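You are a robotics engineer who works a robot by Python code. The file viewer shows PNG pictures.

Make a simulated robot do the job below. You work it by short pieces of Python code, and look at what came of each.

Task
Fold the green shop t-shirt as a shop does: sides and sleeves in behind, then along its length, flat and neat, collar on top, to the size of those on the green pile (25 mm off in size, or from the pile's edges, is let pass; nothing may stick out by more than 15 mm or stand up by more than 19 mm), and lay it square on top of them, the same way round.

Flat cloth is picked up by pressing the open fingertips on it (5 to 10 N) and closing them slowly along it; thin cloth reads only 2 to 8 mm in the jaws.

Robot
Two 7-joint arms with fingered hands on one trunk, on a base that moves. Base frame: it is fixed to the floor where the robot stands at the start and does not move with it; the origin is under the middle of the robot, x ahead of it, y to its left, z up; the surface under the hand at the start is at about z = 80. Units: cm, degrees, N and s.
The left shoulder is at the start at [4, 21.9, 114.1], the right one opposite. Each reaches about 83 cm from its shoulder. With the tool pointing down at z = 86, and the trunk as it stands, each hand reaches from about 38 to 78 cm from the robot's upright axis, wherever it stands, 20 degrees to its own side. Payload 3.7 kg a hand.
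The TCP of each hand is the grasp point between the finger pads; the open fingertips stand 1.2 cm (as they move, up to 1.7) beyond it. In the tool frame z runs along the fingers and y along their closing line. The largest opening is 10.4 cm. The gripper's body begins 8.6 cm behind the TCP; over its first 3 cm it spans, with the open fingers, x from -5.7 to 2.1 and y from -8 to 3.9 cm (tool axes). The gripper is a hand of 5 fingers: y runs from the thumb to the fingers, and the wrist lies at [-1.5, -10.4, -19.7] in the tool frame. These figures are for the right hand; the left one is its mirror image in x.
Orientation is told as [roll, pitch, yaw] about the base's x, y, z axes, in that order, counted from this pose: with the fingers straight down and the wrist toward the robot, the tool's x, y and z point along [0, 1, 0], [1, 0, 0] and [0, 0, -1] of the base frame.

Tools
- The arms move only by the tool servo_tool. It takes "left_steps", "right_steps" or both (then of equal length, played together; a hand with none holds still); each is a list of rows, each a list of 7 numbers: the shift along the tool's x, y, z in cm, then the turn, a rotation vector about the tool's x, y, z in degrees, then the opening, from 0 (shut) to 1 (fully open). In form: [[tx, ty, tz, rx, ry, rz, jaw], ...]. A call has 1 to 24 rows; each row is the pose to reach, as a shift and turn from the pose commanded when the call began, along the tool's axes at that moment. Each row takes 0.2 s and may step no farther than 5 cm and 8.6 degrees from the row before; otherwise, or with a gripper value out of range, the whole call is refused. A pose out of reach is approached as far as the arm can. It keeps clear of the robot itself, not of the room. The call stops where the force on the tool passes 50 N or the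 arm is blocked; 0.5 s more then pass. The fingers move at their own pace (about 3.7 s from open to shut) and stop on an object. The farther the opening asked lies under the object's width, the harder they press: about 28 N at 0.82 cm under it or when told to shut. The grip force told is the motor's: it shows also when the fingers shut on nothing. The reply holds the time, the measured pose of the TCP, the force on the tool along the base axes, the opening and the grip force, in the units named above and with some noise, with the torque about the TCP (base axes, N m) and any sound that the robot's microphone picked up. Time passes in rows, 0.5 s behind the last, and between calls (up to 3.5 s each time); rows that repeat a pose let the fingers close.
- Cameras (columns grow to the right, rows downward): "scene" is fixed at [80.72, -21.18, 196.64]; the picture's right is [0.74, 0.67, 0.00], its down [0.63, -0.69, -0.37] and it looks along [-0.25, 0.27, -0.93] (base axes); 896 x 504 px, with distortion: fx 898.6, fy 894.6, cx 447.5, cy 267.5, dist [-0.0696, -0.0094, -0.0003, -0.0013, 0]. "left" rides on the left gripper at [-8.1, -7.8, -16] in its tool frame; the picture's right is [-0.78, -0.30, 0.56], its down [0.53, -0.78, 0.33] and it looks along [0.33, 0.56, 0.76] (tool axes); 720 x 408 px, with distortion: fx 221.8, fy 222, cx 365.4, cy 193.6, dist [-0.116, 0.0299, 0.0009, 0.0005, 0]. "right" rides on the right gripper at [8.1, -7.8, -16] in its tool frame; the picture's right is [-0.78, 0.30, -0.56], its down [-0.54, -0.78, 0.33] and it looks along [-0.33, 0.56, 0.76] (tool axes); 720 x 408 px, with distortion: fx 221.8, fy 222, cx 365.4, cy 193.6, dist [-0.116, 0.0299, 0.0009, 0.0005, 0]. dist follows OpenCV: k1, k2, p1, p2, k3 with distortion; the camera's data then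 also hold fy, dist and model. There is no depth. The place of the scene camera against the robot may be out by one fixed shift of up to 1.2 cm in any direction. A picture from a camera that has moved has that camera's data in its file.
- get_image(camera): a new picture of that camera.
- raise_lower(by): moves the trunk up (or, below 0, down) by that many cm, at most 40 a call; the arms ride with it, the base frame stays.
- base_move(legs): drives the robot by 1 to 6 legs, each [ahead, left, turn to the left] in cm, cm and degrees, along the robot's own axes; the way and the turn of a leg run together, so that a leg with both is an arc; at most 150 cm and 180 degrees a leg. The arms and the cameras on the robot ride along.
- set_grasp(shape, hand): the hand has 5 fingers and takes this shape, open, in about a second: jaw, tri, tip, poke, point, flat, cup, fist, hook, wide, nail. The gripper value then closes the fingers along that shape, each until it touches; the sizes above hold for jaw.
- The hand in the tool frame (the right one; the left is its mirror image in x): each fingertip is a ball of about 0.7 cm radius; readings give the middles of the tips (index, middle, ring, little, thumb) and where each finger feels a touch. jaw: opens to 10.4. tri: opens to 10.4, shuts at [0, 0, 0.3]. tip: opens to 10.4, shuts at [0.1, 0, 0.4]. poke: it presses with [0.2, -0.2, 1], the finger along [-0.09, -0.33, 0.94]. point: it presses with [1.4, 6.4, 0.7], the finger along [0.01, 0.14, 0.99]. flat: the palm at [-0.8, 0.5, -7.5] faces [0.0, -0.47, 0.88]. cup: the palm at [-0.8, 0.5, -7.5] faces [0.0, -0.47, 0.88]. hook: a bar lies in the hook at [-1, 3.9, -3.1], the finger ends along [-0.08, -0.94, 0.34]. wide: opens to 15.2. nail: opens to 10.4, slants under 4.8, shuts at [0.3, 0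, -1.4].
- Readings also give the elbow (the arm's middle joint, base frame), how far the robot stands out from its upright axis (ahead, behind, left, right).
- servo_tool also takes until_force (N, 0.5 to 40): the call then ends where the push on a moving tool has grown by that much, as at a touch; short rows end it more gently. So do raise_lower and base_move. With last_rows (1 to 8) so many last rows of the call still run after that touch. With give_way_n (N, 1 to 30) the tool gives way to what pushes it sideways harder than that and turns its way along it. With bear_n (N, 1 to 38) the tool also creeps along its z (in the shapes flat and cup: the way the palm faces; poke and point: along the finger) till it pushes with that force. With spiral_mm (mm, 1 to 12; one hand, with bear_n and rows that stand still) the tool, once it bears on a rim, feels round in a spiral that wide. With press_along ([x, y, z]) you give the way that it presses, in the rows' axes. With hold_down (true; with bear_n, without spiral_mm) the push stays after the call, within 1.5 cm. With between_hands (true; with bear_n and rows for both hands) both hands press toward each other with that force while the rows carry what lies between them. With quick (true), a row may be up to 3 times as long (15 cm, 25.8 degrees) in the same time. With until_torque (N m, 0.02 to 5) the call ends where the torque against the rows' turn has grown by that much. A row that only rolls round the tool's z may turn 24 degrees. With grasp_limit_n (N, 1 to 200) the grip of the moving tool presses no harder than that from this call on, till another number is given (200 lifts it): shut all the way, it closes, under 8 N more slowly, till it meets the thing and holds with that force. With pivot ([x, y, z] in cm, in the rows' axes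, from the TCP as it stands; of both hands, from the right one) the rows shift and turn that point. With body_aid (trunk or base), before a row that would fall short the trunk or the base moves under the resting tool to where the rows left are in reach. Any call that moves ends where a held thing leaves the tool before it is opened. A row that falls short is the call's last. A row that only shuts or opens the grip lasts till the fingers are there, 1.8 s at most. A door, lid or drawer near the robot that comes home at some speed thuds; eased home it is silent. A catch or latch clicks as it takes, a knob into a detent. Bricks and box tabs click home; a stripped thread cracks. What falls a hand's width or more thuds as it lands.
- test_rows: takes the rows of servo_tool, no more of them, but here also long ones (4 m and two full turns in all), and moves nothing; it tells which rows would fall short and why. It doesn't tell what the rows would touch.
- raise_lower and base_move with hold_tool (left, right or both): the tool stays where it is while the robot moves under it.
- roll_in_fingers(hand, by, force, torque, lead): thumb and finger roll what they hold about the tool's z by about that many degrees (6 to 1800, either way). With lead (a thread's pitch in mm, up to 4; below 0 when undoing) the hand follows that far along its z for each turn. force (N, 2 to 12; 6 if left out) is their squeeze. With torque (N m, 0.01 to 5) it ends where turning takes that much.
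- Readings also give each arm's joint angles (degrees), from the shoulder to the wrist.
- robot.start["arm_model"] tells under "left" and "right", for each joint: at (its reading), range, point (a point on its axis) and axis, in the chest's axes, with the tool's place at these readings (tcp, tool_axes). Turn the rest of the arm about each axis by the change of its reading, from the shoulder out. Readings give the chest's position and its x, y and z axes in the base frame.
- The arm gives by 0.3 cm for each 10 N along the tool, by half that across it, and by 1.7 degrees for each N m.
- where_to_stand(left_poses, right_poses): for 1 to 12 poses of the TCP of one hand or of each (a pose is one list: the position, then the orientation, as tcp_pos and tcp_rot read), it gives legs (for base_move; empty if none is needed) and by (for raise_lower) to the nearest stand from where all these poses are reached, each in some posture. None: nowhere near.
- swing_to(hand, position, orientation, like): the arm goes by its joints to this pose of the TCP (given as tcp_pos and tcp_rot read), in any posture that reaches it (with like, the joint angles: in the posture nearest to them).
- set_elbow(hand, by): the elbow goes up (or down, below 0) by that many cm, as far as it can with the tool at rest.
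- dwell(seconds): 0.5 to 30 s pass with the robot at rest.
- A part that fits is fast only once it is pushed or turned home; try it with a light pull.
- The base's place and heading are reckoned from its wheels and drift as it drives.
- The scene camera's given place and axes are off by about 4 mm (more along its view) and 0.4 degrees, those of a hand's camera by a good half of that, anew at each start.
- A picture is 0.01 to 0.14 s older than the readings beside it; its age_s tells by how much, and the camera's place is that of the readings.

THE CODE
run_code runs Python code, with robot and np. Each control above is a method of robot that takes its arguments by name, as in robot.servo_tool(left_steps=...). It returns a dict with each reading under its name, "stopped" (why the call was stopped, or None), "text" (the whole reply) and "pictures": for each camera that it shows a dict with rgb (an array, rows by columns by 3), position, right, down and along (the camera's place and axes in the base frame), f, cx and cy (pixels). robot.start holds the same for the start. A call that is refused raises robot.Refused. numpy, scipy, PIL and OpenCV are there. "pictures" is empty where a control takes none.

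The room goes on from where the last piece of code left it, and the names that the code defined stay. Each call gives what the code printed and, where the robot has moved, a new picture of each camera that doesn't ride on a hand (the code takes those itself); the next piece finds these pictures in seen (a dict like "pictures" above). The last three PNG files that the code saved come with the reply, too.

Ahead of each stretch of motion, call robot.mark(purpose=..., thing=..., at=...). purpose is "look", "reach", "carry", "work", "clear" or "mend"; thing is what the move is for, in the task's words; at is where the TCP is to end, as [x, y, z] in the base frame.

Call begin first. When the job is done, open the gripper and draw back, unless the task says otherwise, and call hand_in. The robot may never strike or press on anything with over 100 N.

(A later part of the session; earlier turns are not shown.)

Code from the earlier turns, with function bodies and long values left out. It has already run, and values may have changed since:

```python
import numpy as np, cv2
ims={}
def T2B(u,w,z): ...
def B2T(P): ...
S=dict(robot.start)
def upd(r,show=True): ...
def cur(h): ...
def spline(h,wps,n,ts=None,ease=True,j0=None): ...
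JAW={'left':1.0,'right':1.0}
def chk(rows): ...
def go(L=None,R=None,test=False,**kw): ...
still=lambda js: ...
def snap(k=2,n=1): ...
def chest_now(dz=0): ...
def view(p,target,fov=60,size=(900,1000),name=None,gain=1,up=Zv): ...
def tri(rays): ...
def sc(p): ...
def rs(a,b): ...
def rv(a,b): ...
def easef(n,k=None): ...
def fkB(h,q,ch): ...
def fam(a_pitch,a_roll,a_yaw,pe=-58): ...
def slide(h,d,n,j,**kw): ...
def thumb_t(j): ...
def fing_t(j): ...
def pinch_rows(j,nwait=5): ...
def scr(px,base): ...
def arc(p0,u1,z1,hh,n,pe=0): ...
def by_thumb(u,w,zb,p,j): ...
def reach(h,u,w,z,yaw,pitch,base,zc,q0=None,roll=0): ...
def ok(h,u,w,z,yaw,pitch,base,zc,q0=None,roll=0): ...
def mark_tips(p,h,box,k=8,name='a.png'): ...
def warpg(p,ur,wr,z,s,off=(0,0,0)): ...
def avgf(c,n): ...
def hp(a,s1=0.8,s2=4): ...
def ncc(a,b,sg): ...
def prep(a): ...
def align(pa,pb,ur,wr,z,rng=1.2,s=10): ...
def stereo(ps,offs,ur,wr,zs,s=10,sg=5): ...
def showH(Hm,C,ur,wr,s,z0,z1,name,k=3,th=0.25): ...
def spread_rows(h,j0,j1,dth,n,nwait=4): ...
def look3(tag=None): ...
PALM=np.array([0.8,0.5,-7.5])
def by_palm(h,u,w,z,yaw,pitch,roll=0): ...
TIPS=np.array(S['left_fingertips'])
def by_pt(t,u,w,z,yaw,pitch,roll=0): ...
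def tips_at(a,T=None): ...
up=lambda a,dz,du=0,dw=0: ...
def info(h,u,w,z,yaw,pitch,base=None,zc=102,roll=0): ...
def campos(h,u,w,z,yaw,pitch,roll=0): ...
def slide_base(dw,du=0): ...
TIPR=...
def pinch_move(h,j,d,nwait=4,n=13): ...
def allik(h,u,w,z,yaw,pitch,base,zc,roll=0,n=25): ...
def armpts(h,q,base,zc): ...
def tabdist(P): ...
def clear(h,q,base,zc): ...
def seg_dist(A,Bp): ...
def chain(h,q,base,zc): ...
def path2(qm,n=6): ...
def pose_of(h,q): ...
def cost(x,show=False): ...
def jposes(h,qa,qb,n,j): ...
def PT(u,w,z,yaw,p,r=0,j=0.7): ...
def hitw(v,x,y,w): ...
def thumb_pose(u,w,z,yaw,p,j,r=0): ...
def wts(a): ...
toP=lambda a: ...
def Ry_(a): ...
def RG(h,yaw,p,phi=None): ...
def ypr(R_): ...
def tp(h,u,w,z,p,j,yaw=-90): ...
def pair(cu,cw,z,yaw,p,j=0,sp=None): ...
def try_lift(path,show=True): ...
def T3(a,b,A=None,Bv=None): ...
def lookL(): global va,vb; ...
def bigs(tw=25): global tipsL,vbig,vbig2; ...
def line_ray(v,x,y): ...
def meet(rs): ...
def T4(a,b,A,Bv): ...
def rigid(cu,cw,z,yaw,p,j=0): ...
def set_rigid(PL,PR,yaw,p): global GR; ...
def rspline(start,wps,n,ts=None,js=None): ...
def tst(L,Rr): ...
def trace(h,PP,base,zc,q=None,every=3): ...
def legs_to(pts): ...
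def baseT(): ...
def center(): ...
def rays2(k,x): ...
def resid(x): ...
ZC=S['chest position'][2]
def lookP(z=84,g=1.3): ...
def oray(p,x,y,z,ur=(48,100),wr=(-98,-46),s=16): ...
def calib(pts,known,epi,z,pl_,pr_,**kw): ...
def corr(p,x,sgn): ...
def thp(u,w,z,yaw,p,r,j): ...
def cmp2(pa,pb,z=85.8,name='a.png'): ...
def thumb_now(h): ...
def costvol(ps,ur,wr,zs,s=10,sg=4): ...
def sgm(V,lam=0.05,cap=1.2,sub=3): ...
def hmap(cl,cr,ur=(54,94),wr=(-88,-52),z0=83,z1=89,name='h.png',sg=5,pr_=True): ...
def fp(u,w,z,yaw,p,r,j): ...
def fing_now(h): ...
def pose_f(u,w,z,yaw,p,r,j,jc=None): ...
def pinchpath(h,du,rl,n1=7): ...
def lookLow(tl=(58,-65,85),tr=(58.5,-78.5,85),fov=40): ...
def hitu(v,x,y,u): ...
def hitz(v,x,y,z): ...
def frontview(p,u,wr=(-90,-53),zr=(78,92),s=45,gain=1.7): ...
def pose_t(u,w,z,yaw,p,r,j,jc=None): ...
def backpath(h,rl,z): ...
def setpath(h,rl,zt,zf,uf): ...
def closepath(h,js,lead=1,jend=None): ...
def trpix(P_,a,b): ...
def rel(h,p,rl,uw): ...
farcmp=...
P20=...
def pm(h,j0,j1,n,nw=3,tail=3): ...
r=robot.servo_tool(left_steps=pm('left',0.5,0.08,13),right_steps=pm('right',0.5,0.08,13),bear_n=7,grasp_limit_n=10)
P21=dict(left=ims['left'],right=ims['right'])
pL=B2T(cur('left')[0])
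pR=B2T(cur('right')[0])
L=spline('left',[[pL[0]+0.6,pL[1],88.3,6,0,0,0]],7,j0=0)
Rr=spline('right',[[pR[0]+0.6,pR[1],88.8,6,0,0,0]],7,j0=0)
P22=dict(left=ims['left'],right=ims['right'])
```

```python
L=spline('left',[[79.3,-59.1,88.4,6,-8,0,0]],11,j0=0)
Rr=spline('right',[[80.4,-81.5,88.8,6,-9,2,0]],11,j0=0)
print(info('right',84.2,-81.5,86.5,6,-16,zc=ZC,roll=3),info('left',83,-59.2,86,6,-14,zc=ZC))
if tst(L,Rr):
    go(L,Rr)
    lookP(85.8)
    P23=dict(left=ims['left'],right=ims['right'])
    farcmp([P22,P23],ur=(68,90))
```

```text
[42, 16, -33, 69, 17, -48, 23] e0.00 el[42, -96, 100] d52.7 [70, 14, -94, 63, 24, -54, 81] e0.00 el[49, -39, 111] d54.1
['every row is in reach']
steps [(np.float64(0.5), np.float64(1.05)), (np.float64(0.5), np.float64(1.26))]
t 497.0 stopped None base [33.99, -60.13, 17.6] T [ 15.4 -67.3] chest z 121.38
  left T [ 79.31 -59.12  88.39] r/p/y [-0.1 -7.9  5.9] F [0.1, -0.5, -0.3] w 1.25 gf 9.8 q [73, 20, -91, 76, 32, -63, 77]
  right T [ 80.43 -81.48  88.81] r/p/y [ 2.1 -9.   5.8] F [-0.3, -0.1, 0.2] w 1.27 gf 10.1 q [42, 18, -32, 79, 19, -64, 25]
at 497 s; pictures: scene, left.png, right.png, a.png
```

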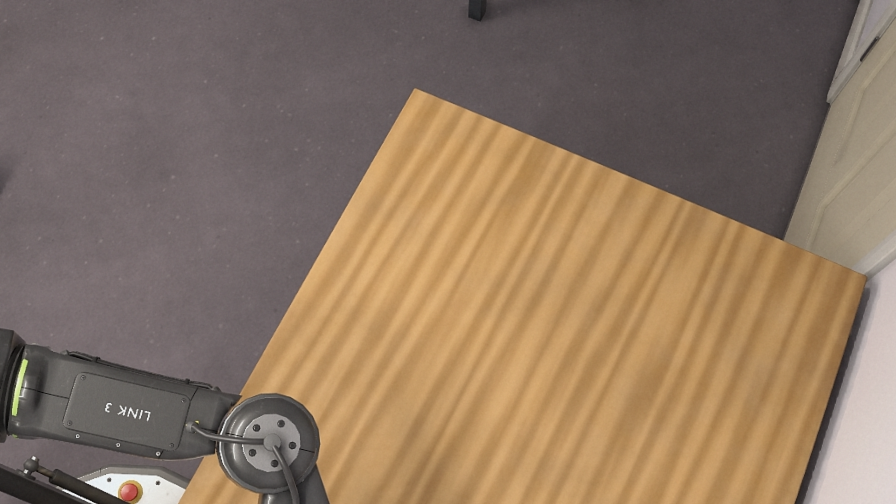

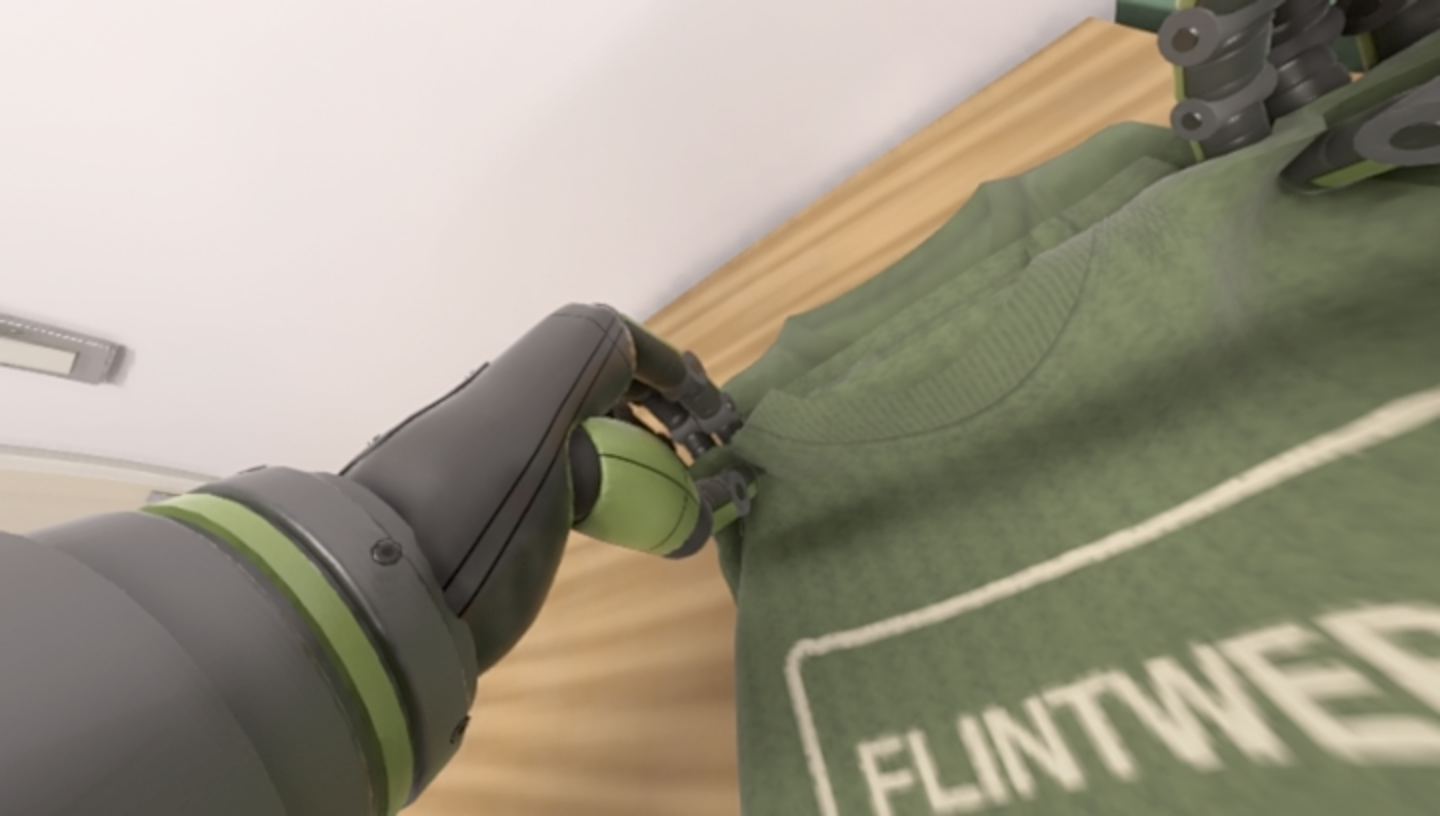

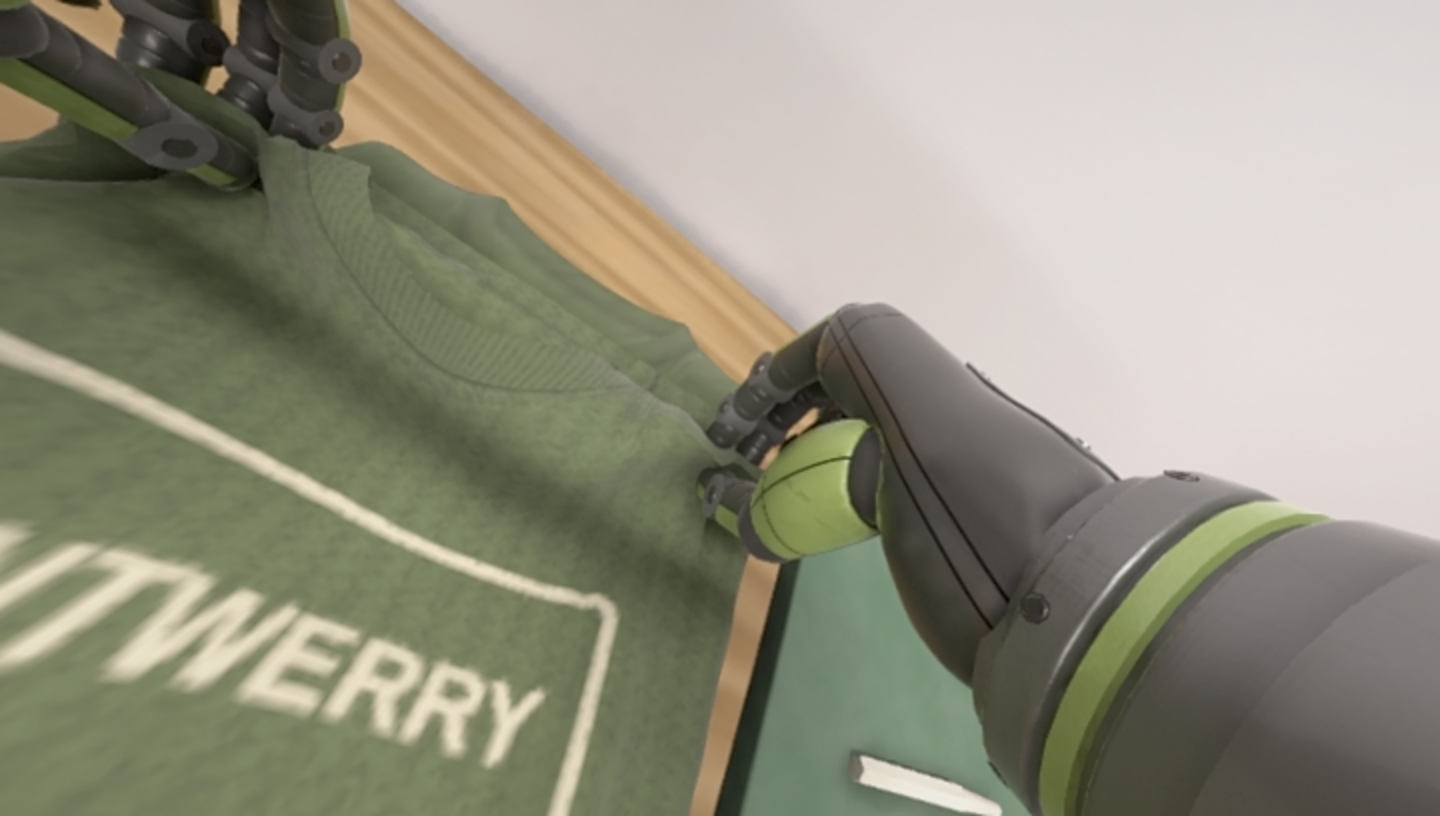

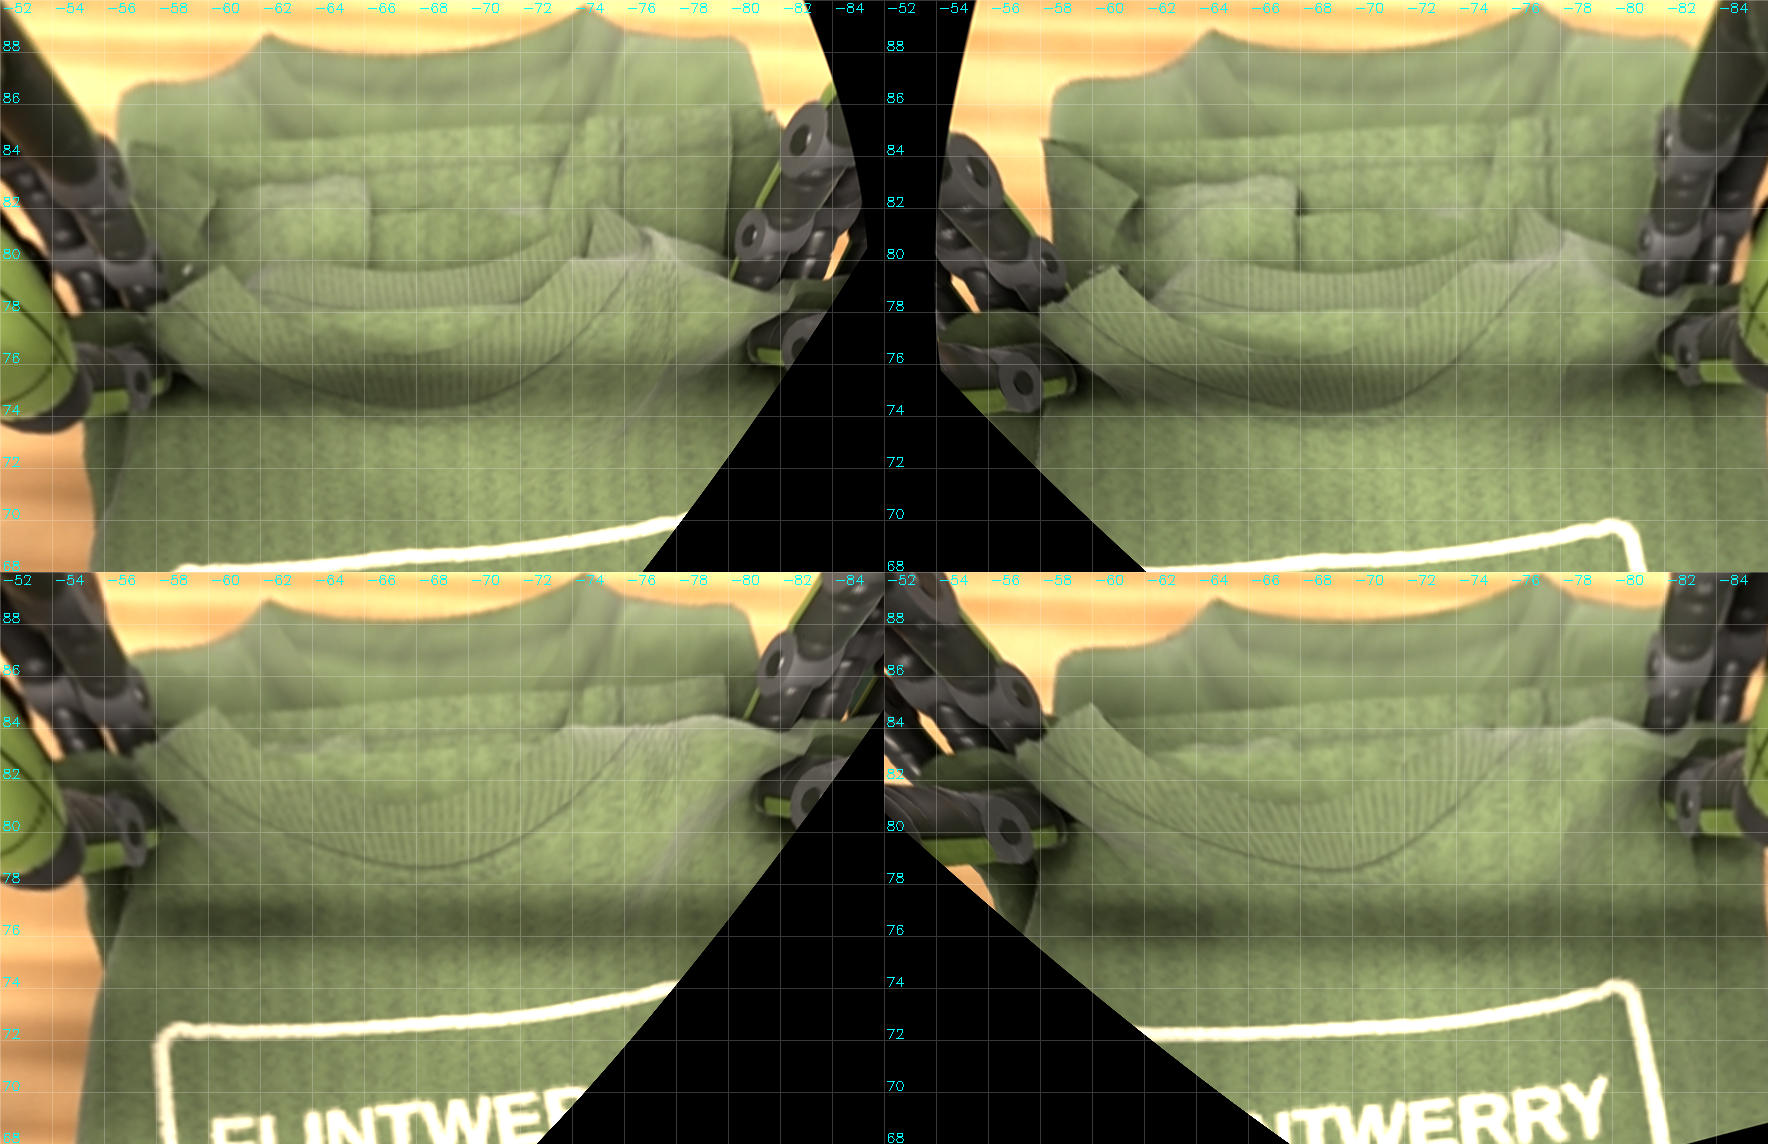

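```python
L=spline('left',[[80.2,-59.15,90.6,6,-16,0,0],[81.3,-59.2,91.0,6,-30,0,0]],10,j0=0)
Rr=spline('right',[[81.4,-81.5,91.0,6,-17,3,0],[82.55,-81.5,91.4,6,-30,3,0]],10,j0=0)
if tst(L,Rr):
    go(L,Rr)
    lookP(87)
    P24=dict(left=ims['left'],right=ims['right'])
```

```text
['every row is in reach']
steps [(np.float64(0.9), np.float64(3.16)), (np.float64(0.87), np.float64(3.01))]
t 499.8 stopped None base [33.99, -60.13, 17.6] T [ 15.4 -67.3] chest z 121.33
  left T [ 81.33 -59.18  91.01] r/p/y [  0.1 -30.3   5.7] F [0.3, -0.8, -0.6] w 1.25 gf 10.0 q [70, 22, -95, 82, 1, -65, 96]
  right T [ 82.49 -81.51  91.5 ] r/p/y [  2.9 -30.1   6.2] F [0.0, -0.1, 0.0] w 1.27 gf 9.5 q [33, 19, -29, 85, 5, -43, 30]
at 500 s; pictures: scene, a.png, left.png, right.png
```

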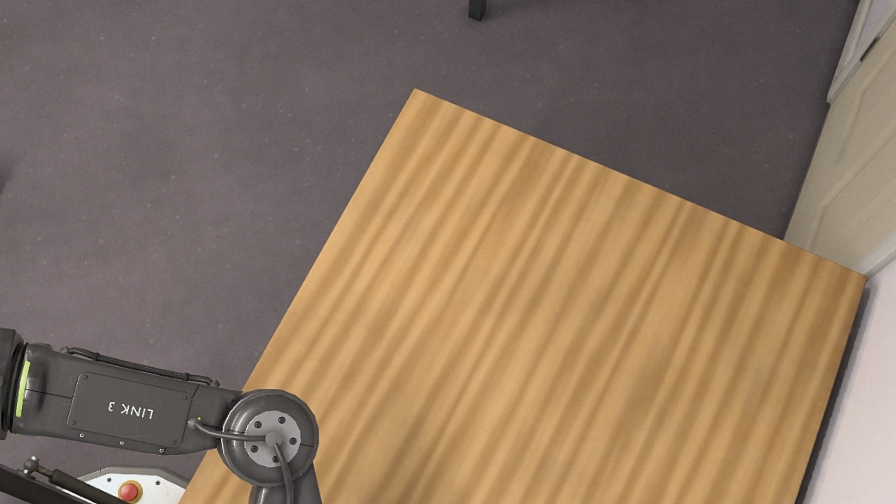

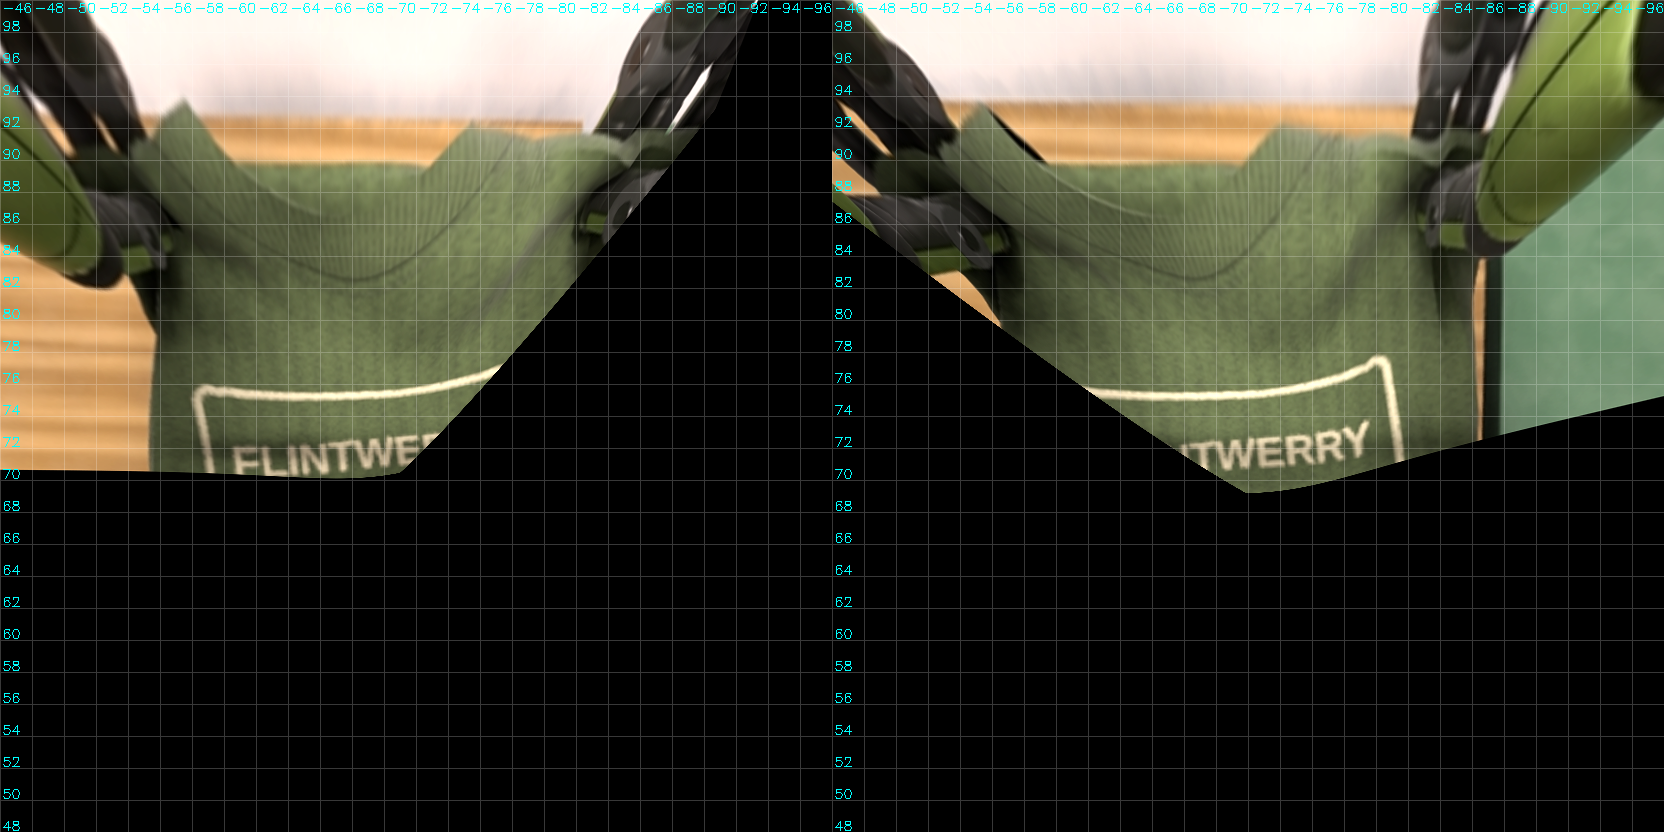

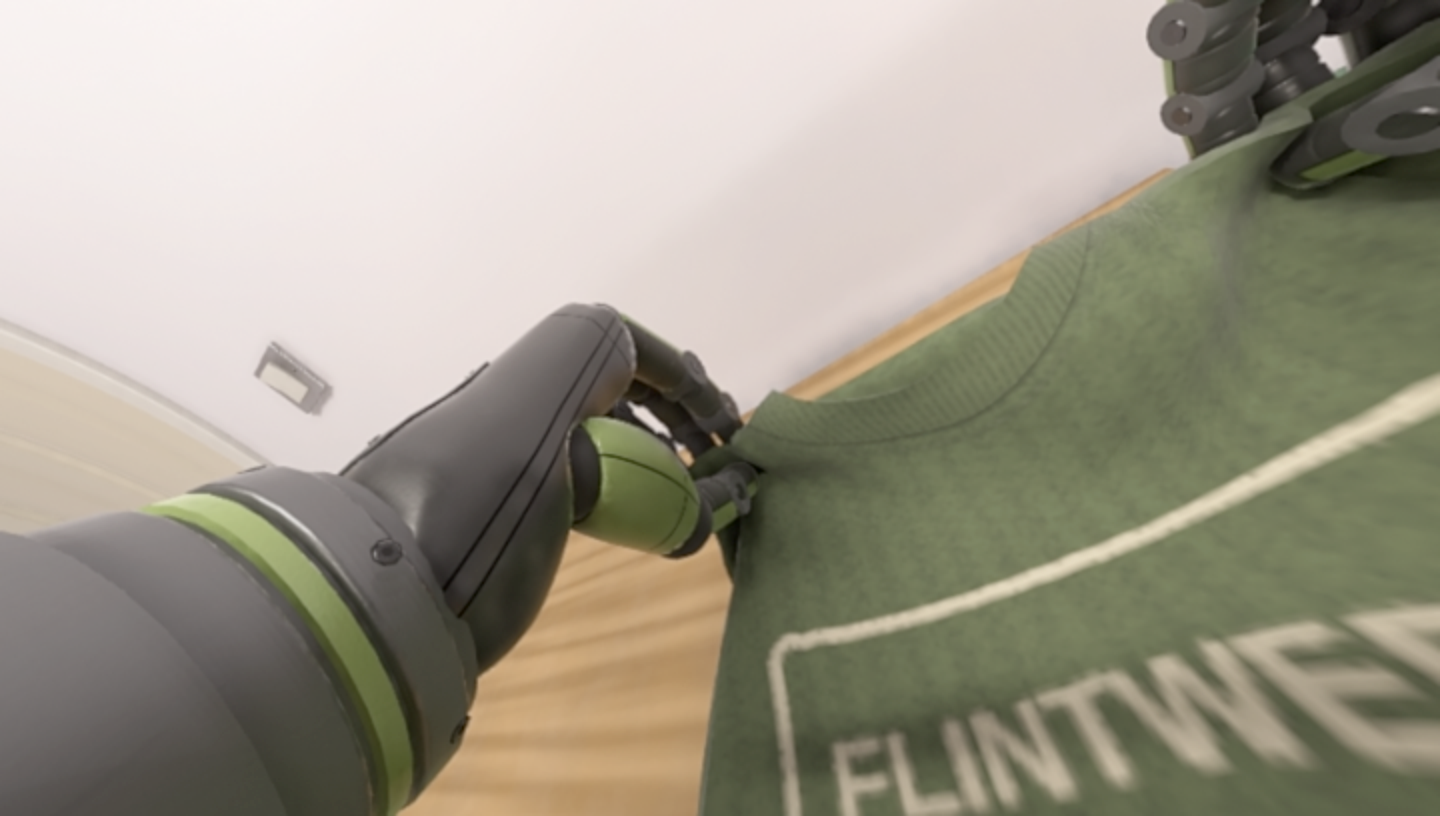

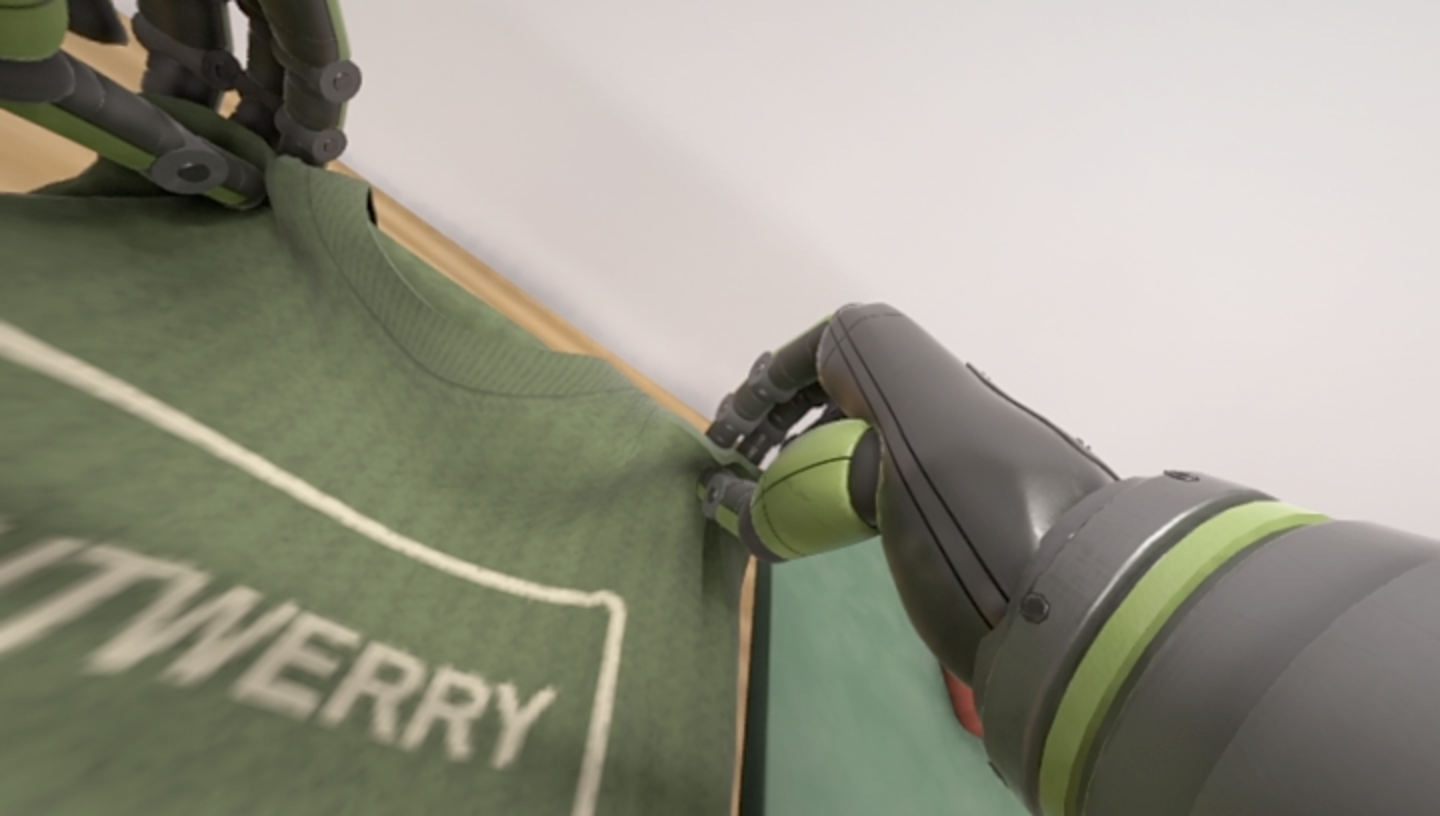

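```python
for p in(2,-3,-8,-14):
    print(p,info('left',84.8,-59,85.6,6,p,zc=ZC),'|',info('right',86.0,-81.3,86,6,p,zc=ZC,roll=0))
for zc in(117,113):
    print(zc,info('left',84.8,-59,85.6,6,0,zc=zc),'|',info('right',86.0,-81.3,86,6,0,zc=zc,roll=0))
print(TIPS if 'TIPS' in globals() else None, TIPR, PALM)
```

```text
2 [70, 3, -75, 35, 42, -55, 47] e0.00 el[49, -45, 111] d59.3 | [58, 5, -28, 40, 20, -59, 10] e0.00 el[48, -90, 106] d58.7
-3 [69, 7, -81, 44, 38, -53, 57] e0.00 el[49, -43, 111] d58.0 | [53, 8, -30, 48, 19, -57, 14] e0.00 el[47, -92, 104] d57.3
-8 [70, 9, -87, 50, 33, -51, 66] e0.00 el[49, -42, 111] d56.9 | [50, 10, -31, 55, 17, -53, 17] e0.00 el[45, -93, 102] d56.1
-14 [69, 12, -91, 56, 24, -51, 77] e0.00 el[49, -40, 110] d55.8 | [46, 12, -32, 60, 14, -48, 21] e0.00 el[44, -94, 101] d54.8
117 [73, 7, -77, 46, 43, -60, 51] e0.00 el[50, -43, 108] d57.7 | [58, 7, -28, 49, 21, -65, 12] e0.00 el[48, -92, 102] d57.1
113 [76, 9, -76, 50, 44, -64, 51] e0.00 el[50, -42, 106] d57.1 | [60, 8, -28, 53, 21, -71, 13] e0.00 el[48, -92, 99] d56.4
[[-1.17  9.65 -2.51]
 [ 1.12 10.59 -1.97]
 [ 3.25  9.74 -2.37]
 [ 5.53  7.49 -3.71]
 [-3.98  5.55 -4.7 ]] [[ 1.09  9.21 -2.15]
 [-1.03 10.46 -1.77]
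 [-3.21  9.18 -1.79]
 [-5.33  7.2  -3.24]
 [ 4.54  5.32 -4.55]] [ 0.8  0.5 -7.5]
at 500 s; pictures: none, as the robot has not moved
```

```python
L=spline('left',[[82.65,-59.2,90.6,6,-27,0,0]],5,j0=0)
Rr=spline('right',[[83.9,-81.5,91.0,6,-27,1,0]],5,j0=0)
robot.mark(purpose='carry',thing='collar half of the green t-shirt',at=[float(x) for x in T2B(82.6,-59.2,85.8)])
go(L,Rr)
r=robot.raise_lower(by=-3.8);upd(r);ZC=S['chest position'][2]
lookP(86)
P25=dict(left=ims['left'],right=ims['right'])
```

```text
steps [(np.float64(0.39), np.float64(0.95)), (np.float64(0.43), np.float64(1.05))]
t 501.4 stopped None base [33.99, -60.13, 17.6] T [ 15.4 -67.3] chest z 121.41
  left T [ 82.63 -59.19  90.63] r/p/y [  0.1 -27.    6.1] F [0.2, -0.5, -0.3] w 1.25 gf 9.9 q [71, 20, -95, 77, 7, -62, 93]
  right T [ 83.9  -81.51  90.98] r/p/y [  1.  -27.    6.1] F [-0.1, 0.0, 0.2] w 1.27 gf 10.2 q [37, 17, -30, 80, 6, -45, 28]
t 502.5 stopped None base [33.99, -60.13, 17.6] T [ 15.4 -67.3] chest z 117.63
  left T [ 82.6  -59.17  86.87] r/p/y [  0.1 -27.1   6.1] F [0.3, -0.3, 0.1] w 1.22 gf 9.9 q [72, 20, -95, 77, 7, -62, 94]
  right T [ 83.99 -81.53  87.2 ] r/p/y [  1.  -27.    6.1] F [0.1, 0.0, 0.6] w 1.27 gf 9.7 q [37, 17, -30, 80, 6, -45, 28]
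at 503 s; pictures: scene, a.png, left.png, right.png
```

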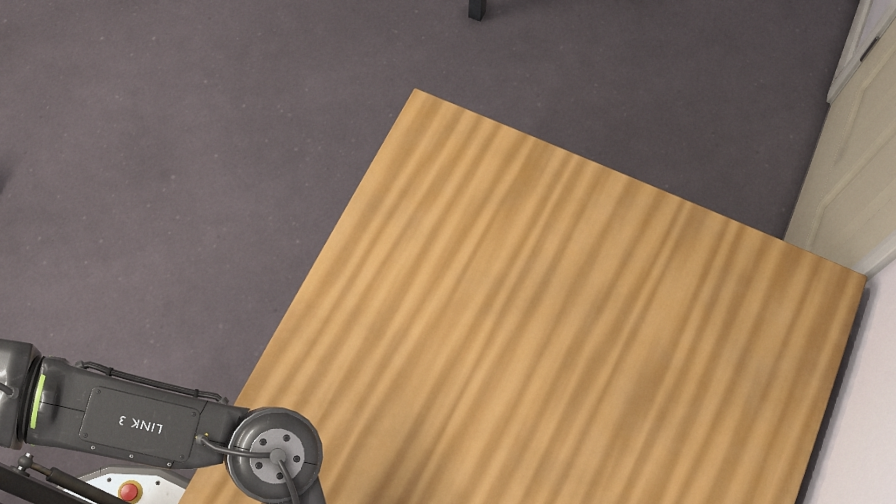

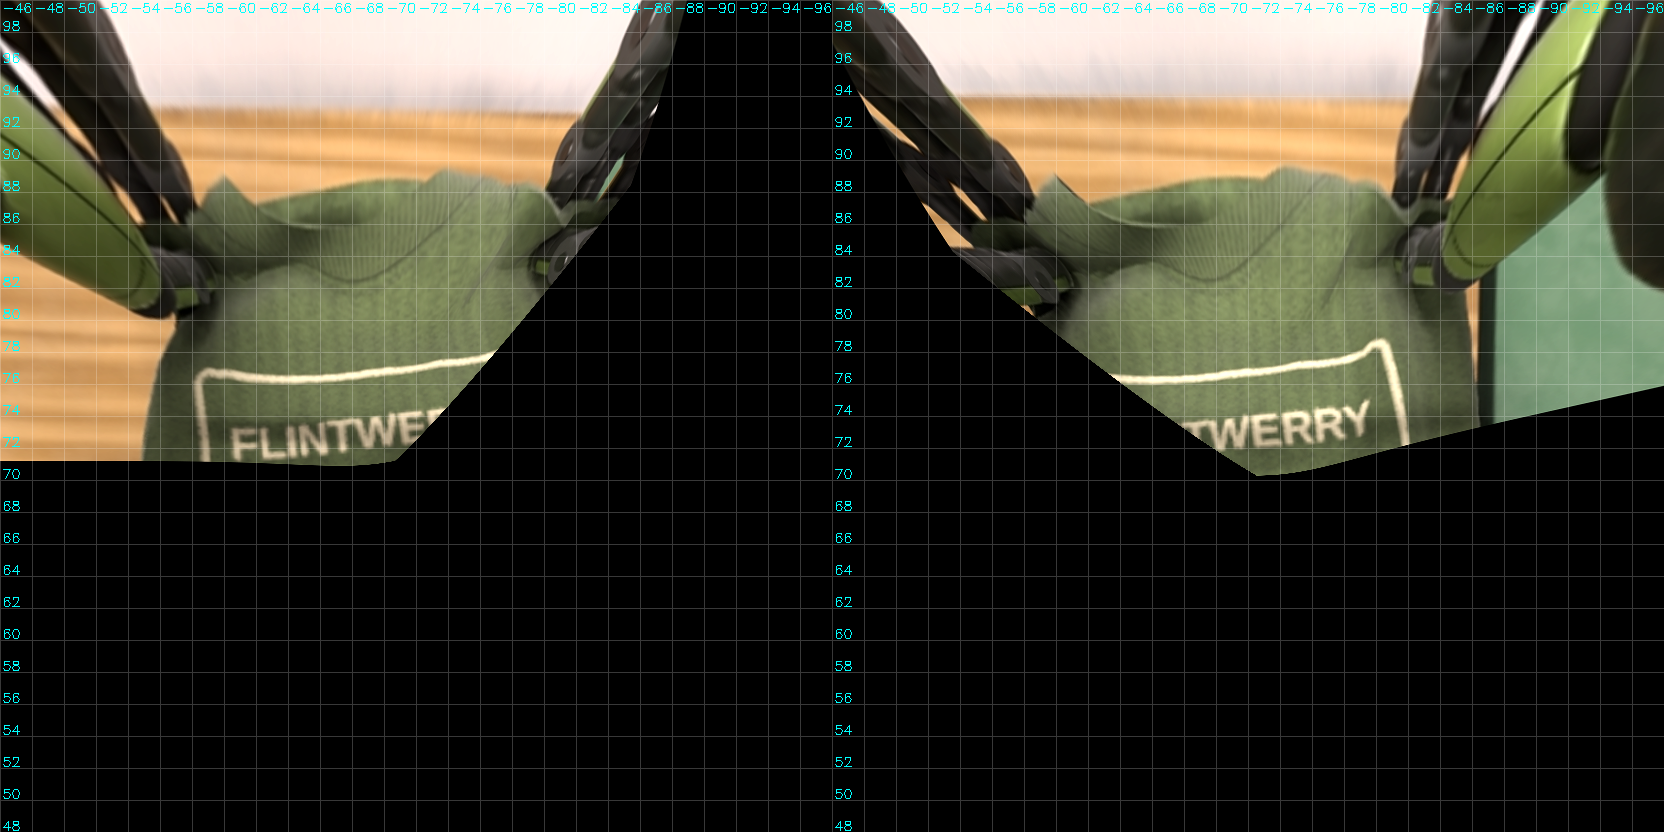

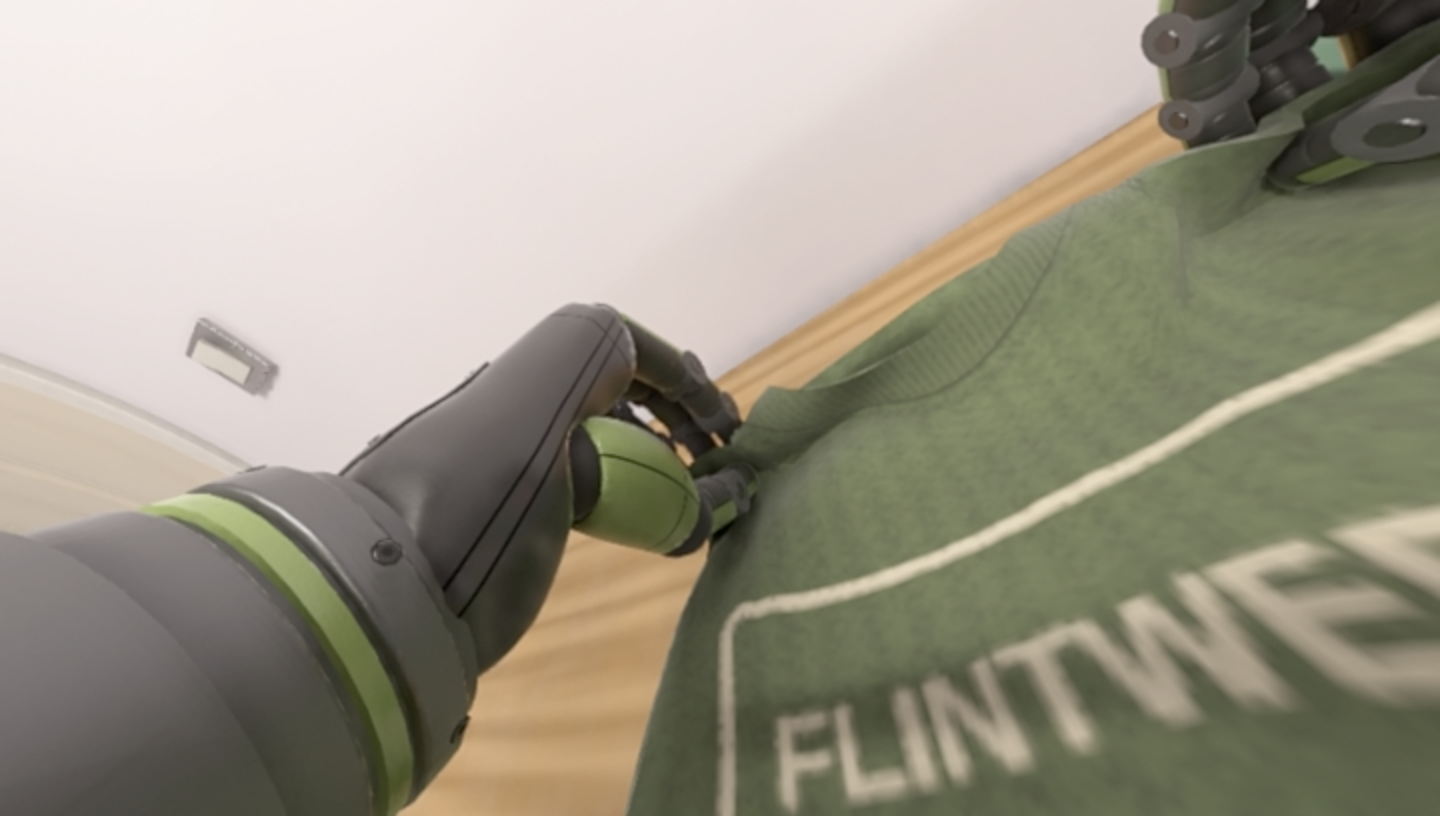

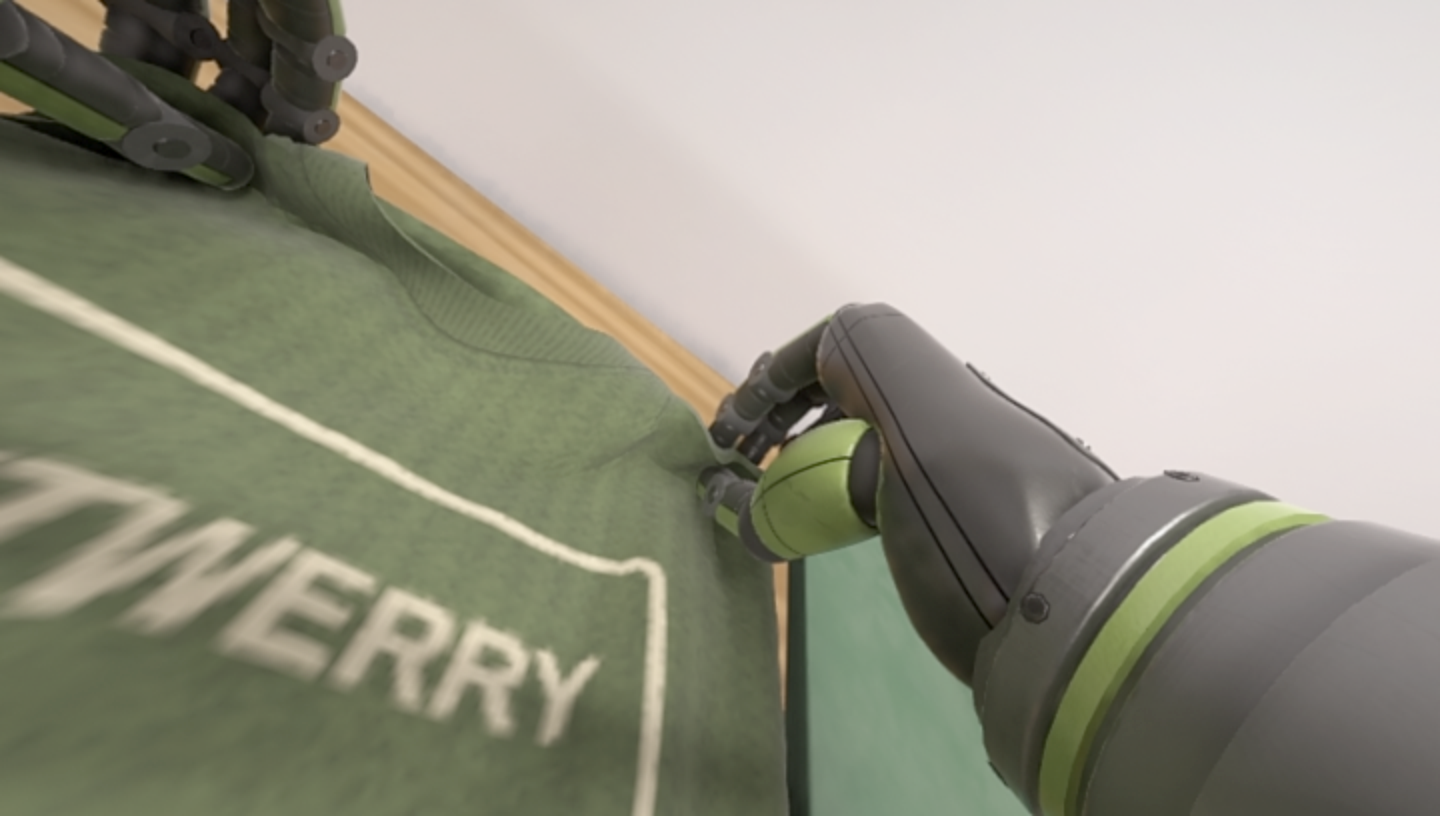

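```python
L=spline('left',[[82.5,-59.2,86.5,6,-14,0,0],[82.4,-59.2,85.8,6,2,0,0]],10,j0=0)
Rr=spline('right',[[83.8,-81.5,86.9,6,-14,0,0],[83.7,-81.5,86.25,6,2,0,0]],10,j0=0)
if tst(L,Rr):
    go(L,Rr)
    lookP(85.5)
    P26=dict(left=ims['left'],right=ims['right'])
    farcmp([P26],ur=(70,96))
```

```text
['every row is in reach']
steps [(np.float64(0.18), np.float64(4.16)), (np.float64(0.17), np.float64(4.15))]
t 505.0 stopped None base [33.99, -60.13, 17.6] T [ 15.4 -67.3] chest z 117.63
  left T [ 82.53 -59.22  86.05] r/p/y [-0.1  2.1  6. ] F [1.8, 0.7, 4.8] w 1.17 gf 10.0 q [77, 12, -87, 55, 50, -61, 58]
  right T [ 83.7  -81.44  86.36] r/p/y [0.  1.7 6.1] F [1.3, 0.7, 3.3] w 1.3 gf 10.8 q [55, 11, -33, 58, 24, -70, 16]
at 505 s; pictures: scene, left.png, right.png, a.png
```

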